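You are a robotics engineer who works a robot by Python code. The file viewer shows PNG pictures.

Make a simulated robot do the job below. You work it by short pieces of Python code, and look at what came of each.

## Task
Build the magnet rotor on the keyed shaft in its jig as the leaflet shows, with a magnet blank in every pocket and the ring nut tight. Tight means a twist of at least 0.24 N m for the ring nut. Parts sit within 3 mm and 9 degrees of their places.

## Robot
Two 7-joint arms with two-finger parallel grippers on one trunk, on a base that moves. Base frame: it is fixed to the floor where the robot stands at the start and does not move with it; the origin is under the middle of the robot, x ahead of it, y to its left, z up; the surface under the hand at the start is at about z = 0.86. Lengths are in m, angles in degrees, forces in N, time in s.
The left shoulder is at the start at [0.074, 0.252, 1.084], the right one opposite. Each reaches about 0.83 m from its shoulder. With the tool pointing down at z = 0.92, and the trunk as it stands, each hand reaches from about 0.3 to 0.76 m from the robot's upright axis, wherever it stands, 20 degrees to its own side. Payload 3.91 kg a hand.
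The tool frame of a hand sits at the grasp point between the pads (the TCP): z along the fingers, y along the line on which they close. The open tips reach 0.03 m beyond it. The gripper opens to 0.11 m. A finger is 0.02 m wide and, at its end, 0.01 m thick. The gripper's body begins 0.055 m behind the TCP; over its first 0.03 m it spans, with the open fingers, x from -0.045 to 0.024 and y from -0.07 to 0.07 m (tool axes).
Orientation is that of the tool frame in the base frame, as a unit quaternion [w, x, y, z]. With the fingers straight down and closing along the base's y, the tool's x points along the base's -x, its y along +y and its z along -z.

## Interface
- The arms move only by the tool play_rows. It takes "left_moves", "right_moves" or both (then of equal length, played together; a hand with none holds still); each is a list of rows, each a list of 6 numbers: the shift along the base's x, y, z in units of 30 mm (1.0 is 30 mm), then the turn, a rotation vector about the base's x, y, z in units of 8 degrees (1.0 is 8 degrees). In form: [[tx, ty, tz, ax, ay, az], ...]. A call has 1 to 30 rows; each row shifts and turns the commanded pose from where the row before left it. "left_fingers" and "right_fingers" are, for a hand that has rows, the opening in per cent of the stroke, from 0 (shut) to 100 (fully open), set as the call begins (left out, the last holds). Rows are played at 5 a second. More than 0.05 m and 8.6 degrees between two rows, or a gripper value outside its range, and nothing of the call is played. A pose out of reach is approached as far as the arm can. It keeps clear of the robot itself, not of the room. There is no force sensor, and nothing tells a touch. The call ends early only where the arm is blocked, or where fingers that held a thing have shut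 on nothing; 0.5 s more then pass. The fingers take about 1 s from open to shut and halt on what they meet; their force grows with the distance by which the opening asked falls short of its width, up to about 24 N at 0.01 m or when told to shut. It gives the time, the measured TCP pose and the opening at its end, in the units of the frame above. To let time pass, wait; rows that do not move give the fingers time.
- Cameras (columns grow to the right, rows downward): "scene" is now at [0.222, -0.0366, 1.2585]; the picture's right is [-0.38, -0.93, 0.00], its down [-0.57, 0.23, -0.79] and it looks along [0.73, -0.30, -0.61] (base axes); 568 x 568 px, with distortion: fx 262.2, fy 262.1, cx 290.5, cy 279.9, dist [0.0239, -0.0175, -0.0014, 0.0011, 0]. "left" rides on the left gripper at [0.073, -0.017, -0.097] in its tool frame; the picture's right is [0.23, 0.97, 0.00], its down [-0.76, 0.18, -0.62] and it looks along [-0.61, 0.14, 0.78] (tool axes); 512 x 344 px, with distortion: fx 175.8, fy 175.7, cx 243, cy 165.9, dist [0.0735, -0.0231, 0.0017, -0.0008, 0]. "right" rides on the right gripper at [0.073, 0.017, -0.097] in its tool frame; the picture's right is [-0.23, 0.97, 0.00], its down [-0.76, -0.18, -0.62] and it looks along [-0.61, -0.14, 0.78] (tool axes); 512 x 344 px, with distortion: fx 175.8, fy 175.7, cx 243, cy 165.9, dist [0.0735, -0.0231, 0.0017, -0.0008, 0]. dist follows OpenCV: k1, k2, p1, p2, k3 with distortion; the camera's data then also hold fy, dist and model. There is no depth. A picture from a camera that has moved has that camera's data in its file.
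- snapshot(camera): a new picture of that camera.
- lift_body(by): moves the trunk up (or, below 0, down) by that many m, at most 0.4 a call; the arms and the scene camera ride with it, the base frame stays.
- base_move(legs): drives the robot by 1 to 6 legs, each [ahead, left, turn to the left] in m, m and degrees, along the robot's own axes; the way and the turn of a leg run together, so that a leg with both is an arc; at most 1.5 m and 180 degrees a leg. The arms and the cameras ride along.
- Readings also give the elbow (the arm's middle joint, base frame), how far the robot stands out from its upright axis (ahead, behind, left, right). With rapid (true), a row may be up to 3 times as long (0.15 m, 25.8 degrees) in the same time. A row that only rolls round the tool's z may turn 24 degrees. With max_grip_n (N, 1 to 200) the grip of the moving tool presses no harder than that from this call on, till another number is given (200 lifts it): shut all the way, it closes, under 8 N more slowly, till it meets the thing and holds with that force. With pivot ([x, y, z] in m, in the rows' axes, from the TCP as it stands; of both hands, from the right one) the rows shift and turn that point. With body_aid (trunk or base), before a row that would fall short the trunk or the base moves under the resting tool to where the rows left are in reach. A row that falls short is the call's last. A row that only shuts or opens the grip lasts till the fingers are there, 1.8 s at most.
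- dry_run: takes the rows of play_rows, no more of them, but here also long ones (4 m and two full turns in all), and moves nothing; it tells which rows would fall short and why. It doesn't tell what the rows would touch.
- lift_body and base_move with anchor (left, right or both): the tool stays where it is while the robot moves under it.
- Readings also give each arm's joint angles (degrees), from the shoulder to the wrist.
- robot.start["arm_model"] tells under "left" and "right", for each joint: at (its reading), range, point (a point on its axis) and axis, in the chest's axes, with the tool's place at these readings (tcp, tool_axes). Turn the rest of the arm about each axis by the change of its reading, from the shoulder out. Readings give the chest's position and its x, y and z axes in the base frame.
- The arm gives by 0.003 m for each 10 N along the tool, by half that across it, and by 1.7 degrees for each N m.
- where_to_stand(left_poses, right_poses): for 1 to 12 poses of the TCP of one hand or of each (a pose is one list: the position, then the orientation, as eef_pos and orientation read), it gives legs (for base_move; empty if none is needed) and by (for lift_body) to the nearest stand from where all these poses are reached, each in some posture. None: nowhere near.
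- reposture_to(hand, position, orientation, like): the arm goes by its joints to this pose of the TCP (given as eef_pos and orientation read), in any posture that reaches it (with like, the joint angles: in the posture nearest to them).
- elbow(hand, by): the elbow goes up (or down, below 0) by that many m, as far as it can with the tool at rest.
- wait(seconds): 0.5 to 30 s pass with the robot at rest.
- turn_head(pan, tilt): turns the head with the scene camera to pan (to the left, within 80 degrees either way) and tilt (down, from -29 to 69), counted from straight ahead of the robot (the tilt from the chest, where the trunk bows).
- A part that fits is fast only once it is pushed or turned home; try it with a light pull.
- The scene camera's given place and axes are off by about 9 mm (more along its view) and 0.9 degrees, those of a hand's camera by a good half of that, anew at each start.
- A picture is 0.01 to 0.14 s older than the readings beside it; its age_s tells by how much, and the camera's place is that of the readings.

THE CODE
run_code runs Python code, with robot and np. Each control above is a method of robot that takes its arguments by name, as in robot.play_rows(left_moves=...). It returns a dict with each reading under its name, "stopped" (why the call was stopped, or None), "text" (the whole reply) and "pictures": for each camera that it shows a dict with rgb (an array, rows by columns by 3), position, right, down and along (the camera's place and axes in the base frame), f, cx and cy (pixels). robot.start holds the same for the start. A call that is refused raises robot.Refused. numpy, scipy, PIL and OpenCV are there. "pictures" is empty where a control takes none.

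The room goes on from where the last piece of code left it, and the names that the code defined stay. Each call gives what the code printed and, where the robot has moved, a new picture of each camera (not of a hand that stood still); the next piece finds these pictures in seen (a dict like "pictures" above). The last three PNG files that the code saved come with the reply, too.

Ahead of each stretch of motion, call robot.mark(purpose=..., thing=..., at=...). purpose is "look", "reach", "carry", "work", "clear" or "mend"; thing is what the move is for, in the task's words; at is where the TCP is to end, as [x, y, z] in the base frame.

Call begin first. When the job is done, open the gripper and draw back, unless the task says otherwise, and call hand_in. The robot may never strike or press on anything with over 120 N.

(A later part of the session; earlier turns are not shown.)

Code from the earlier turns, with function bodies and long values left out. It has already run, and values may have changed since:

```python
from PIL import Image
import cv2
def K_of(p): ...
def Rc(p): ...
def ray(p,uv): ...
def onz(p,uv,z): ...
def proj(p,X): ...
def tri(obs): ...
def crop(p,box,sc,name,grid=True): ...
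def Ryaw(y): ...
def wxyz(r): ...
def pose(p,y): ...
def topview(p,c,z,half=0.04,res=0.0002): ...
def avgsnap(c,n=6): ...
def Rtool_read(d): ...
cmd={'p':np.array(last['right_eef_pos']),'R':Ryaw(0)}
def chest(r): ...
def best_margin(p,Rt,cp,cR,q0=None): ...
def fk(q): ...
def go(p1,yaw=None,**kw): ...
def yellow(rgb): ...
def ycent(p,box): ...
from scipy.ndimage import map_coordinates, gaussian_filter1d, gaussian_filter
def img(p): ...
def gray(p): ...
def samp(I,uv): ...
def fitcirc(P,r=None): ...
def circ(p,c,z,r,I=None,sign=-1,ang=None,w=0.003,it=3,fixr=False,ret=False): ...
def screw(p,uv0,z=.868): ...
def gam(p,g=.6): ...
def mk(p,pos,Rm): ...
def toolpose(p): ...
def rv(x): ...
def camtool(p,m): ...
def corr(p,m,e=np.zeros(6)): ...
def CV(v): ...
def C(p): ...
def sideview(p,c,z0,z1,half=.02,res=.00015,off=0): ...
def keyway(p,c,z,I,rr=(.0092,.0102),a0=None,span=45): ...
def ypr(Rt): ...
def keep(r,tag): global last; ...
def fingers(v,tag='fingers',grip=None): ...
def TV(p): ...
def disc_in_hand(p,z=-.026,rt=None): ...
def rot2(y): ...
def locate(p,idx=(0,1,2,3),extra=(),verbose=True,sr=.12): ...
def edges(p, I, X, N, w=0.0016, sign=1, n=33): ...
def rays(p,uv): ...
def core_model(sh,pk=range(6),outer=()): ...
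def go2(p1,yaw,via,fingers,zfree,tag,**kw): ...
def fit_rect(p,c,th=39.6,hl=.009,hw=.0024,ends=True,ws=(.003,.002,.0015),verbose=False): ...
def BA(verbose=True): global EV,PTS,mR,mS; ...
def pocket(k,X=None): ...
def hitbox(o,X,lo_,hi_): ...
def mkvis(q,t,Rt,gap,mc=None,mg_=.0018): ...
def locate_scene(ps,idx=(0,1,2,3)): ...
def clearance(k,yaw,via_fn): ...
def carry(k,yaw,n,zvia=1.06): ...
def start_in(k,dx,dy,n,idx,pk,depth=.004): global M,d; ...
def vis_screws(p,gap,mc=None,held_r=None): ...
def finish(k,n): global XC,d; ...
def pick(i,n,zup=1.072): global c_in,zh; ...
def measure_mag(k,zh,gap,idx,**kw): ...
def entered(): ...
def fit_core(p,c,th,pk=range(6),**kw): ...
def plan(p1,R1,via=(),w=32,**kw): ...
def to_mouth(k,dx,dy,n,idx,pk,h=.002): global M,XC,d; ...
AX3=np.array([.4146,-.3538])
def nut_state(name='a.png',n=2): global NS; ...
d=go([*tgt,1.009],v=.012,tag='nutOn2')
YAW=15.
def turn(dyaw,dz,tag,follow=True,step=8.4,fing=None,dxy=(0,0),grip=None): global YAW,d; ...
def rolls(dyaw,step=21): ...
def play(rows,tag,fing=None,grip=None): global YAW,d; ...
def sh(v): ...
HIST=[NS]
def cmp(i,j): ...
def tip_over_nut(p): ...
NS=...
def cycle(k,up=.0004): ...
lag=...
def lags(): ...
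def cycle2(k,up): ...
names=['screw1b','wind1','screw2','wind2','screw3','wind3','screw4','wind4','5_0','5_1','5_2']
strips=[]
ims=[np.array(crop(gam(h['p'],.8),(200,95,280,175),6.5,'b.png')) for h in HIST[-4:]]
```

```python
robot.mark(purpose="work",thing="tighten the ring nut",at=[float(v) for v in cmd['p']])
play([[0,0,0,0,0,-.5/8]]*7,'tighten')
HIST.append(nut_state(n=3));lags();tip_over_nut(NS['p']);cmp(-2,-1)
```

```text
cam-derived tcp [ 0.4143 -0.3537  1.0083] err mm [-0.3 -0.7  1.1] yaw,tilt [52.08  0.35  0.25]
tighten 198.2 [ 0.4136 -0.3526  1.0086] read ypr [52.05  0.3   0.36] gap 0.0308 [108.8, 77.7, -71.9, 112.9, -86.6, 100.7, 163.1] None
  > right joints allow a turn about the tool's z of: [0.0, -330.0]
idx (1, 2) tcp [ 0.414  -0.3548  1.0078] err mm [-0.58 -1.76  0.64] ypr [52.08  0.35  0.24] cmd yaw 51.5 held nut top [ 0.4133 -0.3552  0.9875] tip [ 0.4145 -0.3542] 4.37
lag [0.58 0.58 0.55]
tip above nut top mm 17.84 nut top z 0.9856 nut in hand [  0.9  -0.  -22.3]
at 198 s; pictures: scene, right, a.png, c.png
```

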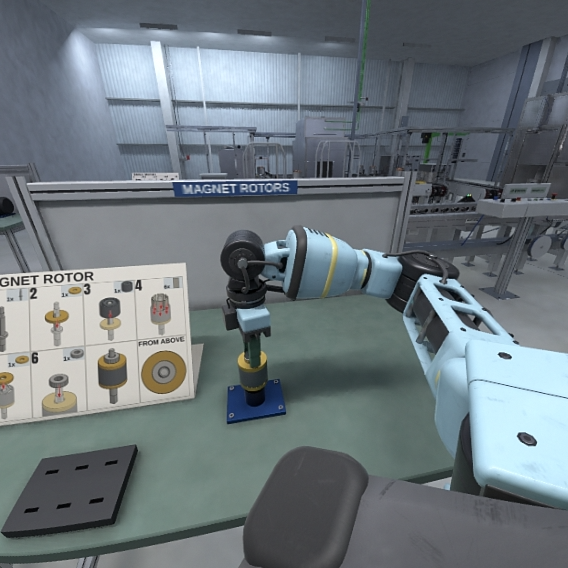

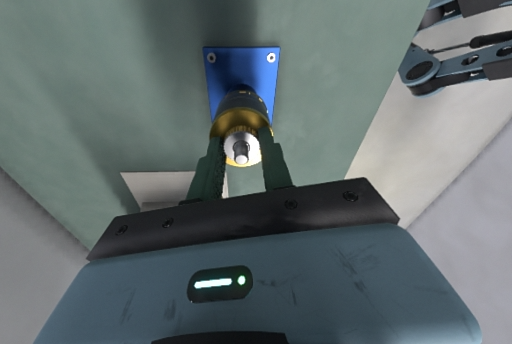

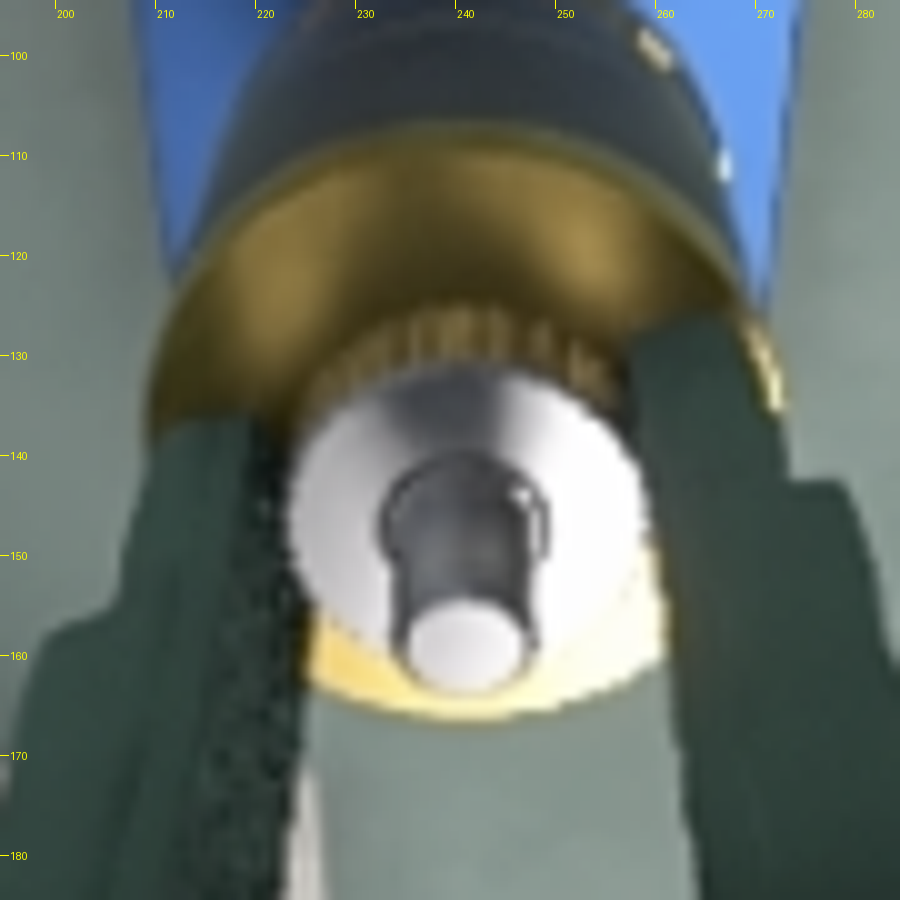

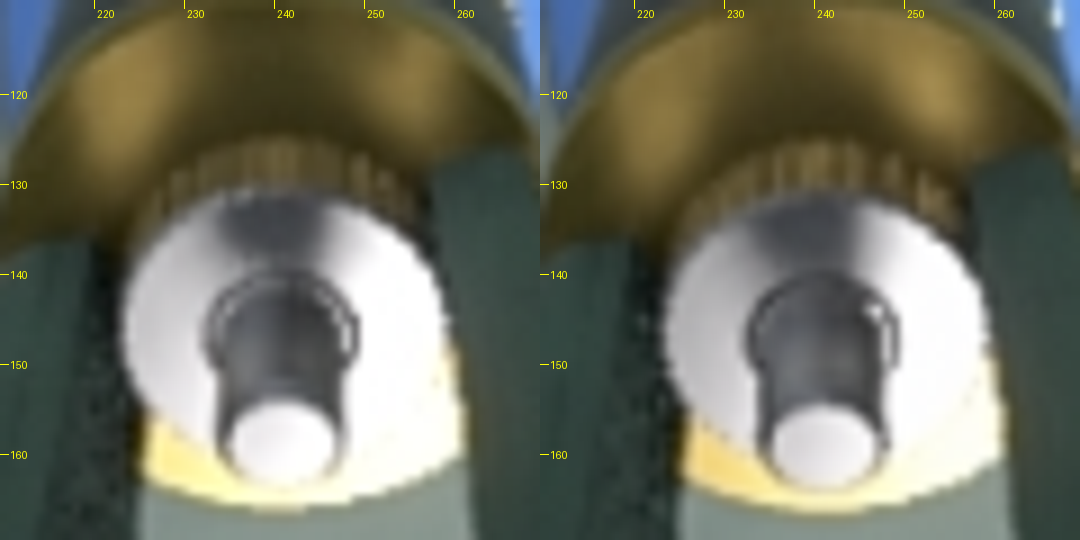

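```python
y_before=ypr(nut_state(None,2)['Rt'])[0]
robot.mark(purpose="clear",thing="the ring nut",at=[0.34,-0.40,1.10])
d=fingers(45,'relNut')
HIST.append(nut_state(n=3));lags();print('spring back',y_before-ypr(NS['Rt'])[0])
# nut top over disc top from several sides
A=[];b=[]
for nm,h in zip(['5_0','5_1','5_2','tight','open'],HIST[-5:]):
    q=h['q'];p=h['p'];Y=yellow(img(p));yw=ypr(h['Rt'])[0]
    cn,rn,en=circ(q,AX3,.9855,.015,I=Y/(gray(p)+10),sign=1,ang=yw+np.r_[np.arange(120,225,4),np.arange(-60,-35,4),np.arange(15,50,4)],w=.0025)
    cd,rd,ed=circ(q,AX3,.9745,.029,I=img(p)[...,0],sign=-1,ang=yw+np.r_[np.arange(125,235,4),np.arange(-40,-22,3),np.arange(0,25,3)],w=.002)
    u=(cn[:2]-q['position'][:2])/(q['position'][2]-.9855)
    print(nm,cn,round(rn*1e3,2),round(en,2),cd,round(rd*1e3,2),round(ed,2))
    A+= [[1,0,u[0]],[0,1,u[1]]];b+=list(cn[:2]-cd[:2])
so=np.linalg.lstsq(np.array(A)[2:],np.array(b)[2:],rcond=None)[0];print('ecc',so[:2]*1e3,'nut top above disc top',11+so[2]*1e3)
```

```text
idx (1, 2) tcp [ 0.414  -0.3548  1.0078] err mm [-0.58 -1.76  0.64] ypr [52.08  0.35  0.24] cmd yaw 51.5 held nut top [ 0.4134 -0.3552  0.9875] tip [ 0.4145 -0.3542] 4.37
  cam-derived tcp [ 0.4151 -0.3539  1.0087] err mm [ 0.5 -0.9  1.5] yaw,tilt [51.61  0.29 -0.04]
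relNut t 198.7 [ 0.415  -0.3549  1.0081] [-0.001 -0.435  0.9    0.   ] gap 0.0487 None
idx (1, 2) tcp [ 0.4149 -0.3559  1.0081] err mm [ 0.29 -2.95  0.94] ypr [51.43  0.29 -0.06] cmd yaw 51.5 held nut top [ 0.4142 -0.3565  0.9878] tip [ 0.4145 -0.3533] 4.38
lag [-0.07  0.11  0.09]
spring back 0.6498375285575477
5_0 [ 0.4143 -0.3527  0.9855] 15.76 0.2 [ 0.4145 -0.3536  0.9745] 29.02 0.06
5_1 [ 0.4142 -0.3539  0.9855] 15.7 0.13 [ 0.4136 -0.3532  0.9745] 28.97 0.1
5_2 [ 0.4145 -0.3536  0.9855] 15.82 0.14 [ 0.4139 -0.3536  0.9745] 30.4 0.14
tight [ 0.4146 -0.3545  0.9855] 15.59 0.13 [ 0.4151 -0.3535  0.9745] 28.98 0.14
open [ 0.4147 -0.3536  0.9855] 15.78 0.11 [ 0.4152 -0.3529  0.9745] 29.06 0.08
ecc [ 0.1717 -0.3036] nut top above disc top 10.28657817019969
at 199 s; pictures: scene, right, a.png
```

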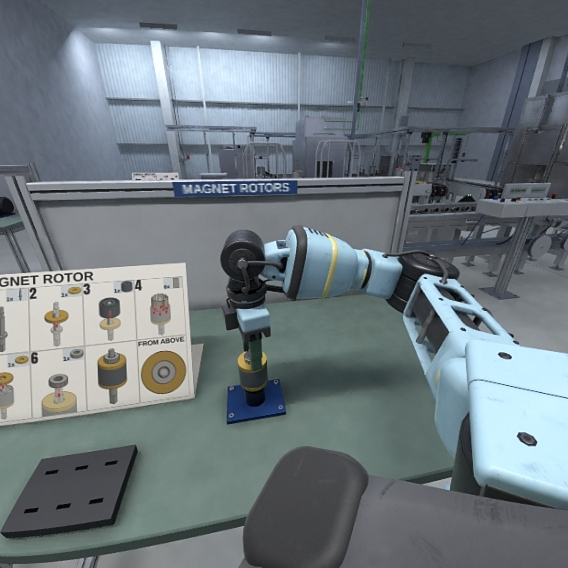

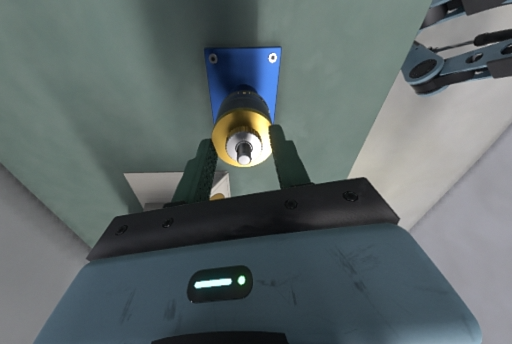

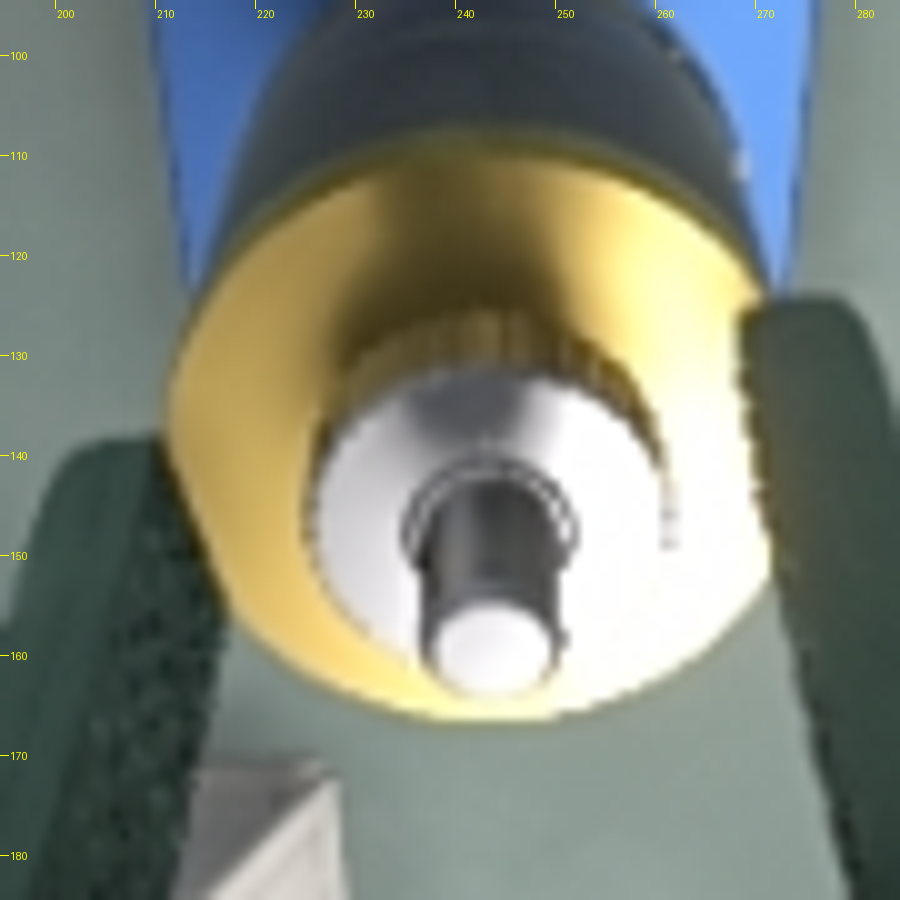

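```python
robot.mark(purpose="clear",thing="the finished rotor",at=[0.36,-0.42,1.085])
p0=cmd['p'].copy()
d=go([0.36,-0.42,1.085],YAW+30,via=[[*p0[:2],1.085]],fingers=100,v=.12,rot_span=(.3,1),tag='done')
ps=avgsnap('scene',4);crop(gam(ps,.85),(205,325,305,435),9,'a.png')
qs=locate_scene(ps)
print('leaflet corner',proj(qs,PTS['leaf']),'tray slots',proj(qs,[PTS['m%d'%i]-[0,0,.022] for i in range(6)]))
Image.fromarray(sideview(qs,AX3,.87,1.03,half=.045,res=.00016)).save('b.png')
```

```text
cam-derived tcp [ 0.3609 -0.4197  1.0866] err mm [0.9 0.3 1.6] yaw,tilt [81.55  0.16 -0.09]
done 9 rows t 201.0 pos [ 0.3601 -0.4201  1.0864] err mm [ 0.1 -0.1  1.4] q [-0.001 -0.653  0.757  0.   ] gap 0.11 j [112.8, 87.9, -64.0, 112.1, -81.0, 111.5, 124.2] stopped None
leaflet corner [[193.3433 398.8668]] tray slots [[109.8832 461.8703]
 [ 80.4543 466.6157]
 [ 50.7654 471.1577]
 [ 94.8484 499.7501]
 [ 62.3622 504.9906]
 [ 30.1017 509.31  ]]
at 201 s; pictures: scene, right, a.png, b.png
```

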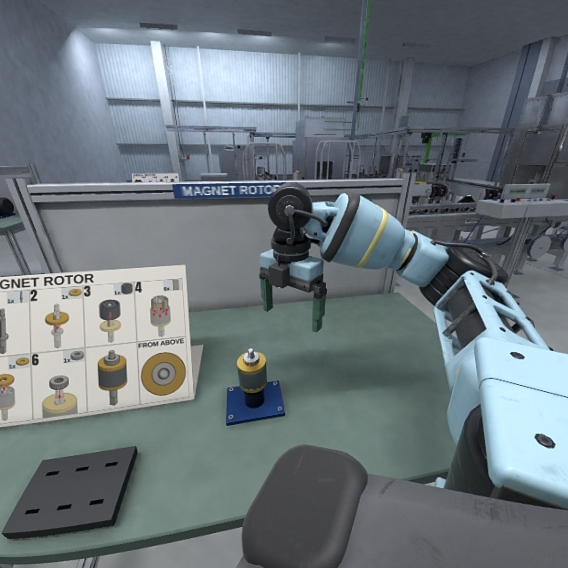

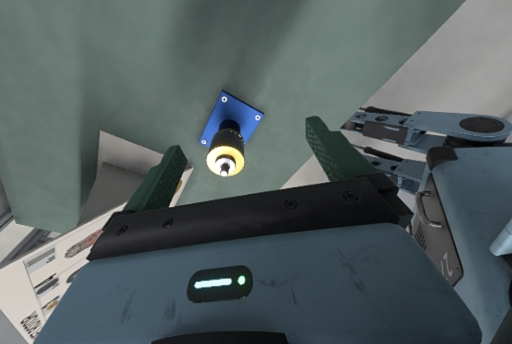

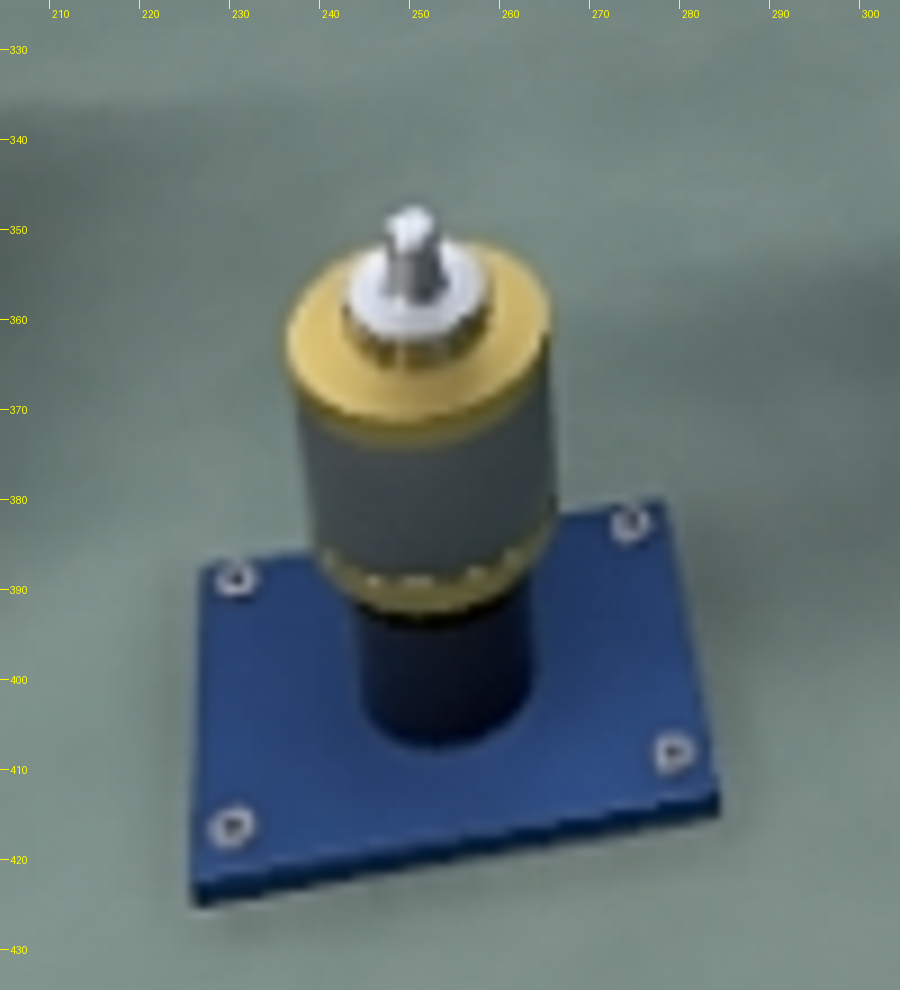

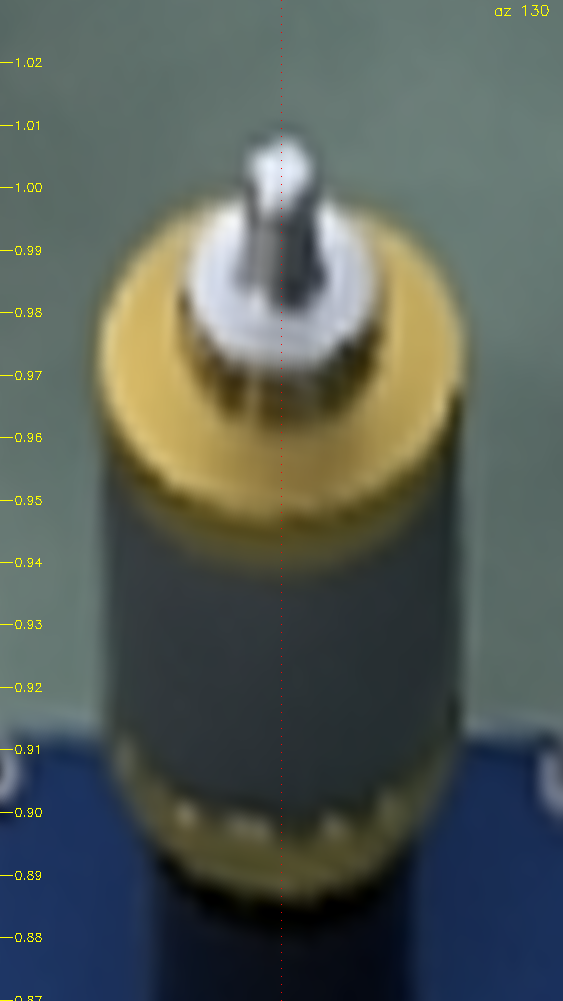

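Request:
hand_in()

```text
Handed in.
```

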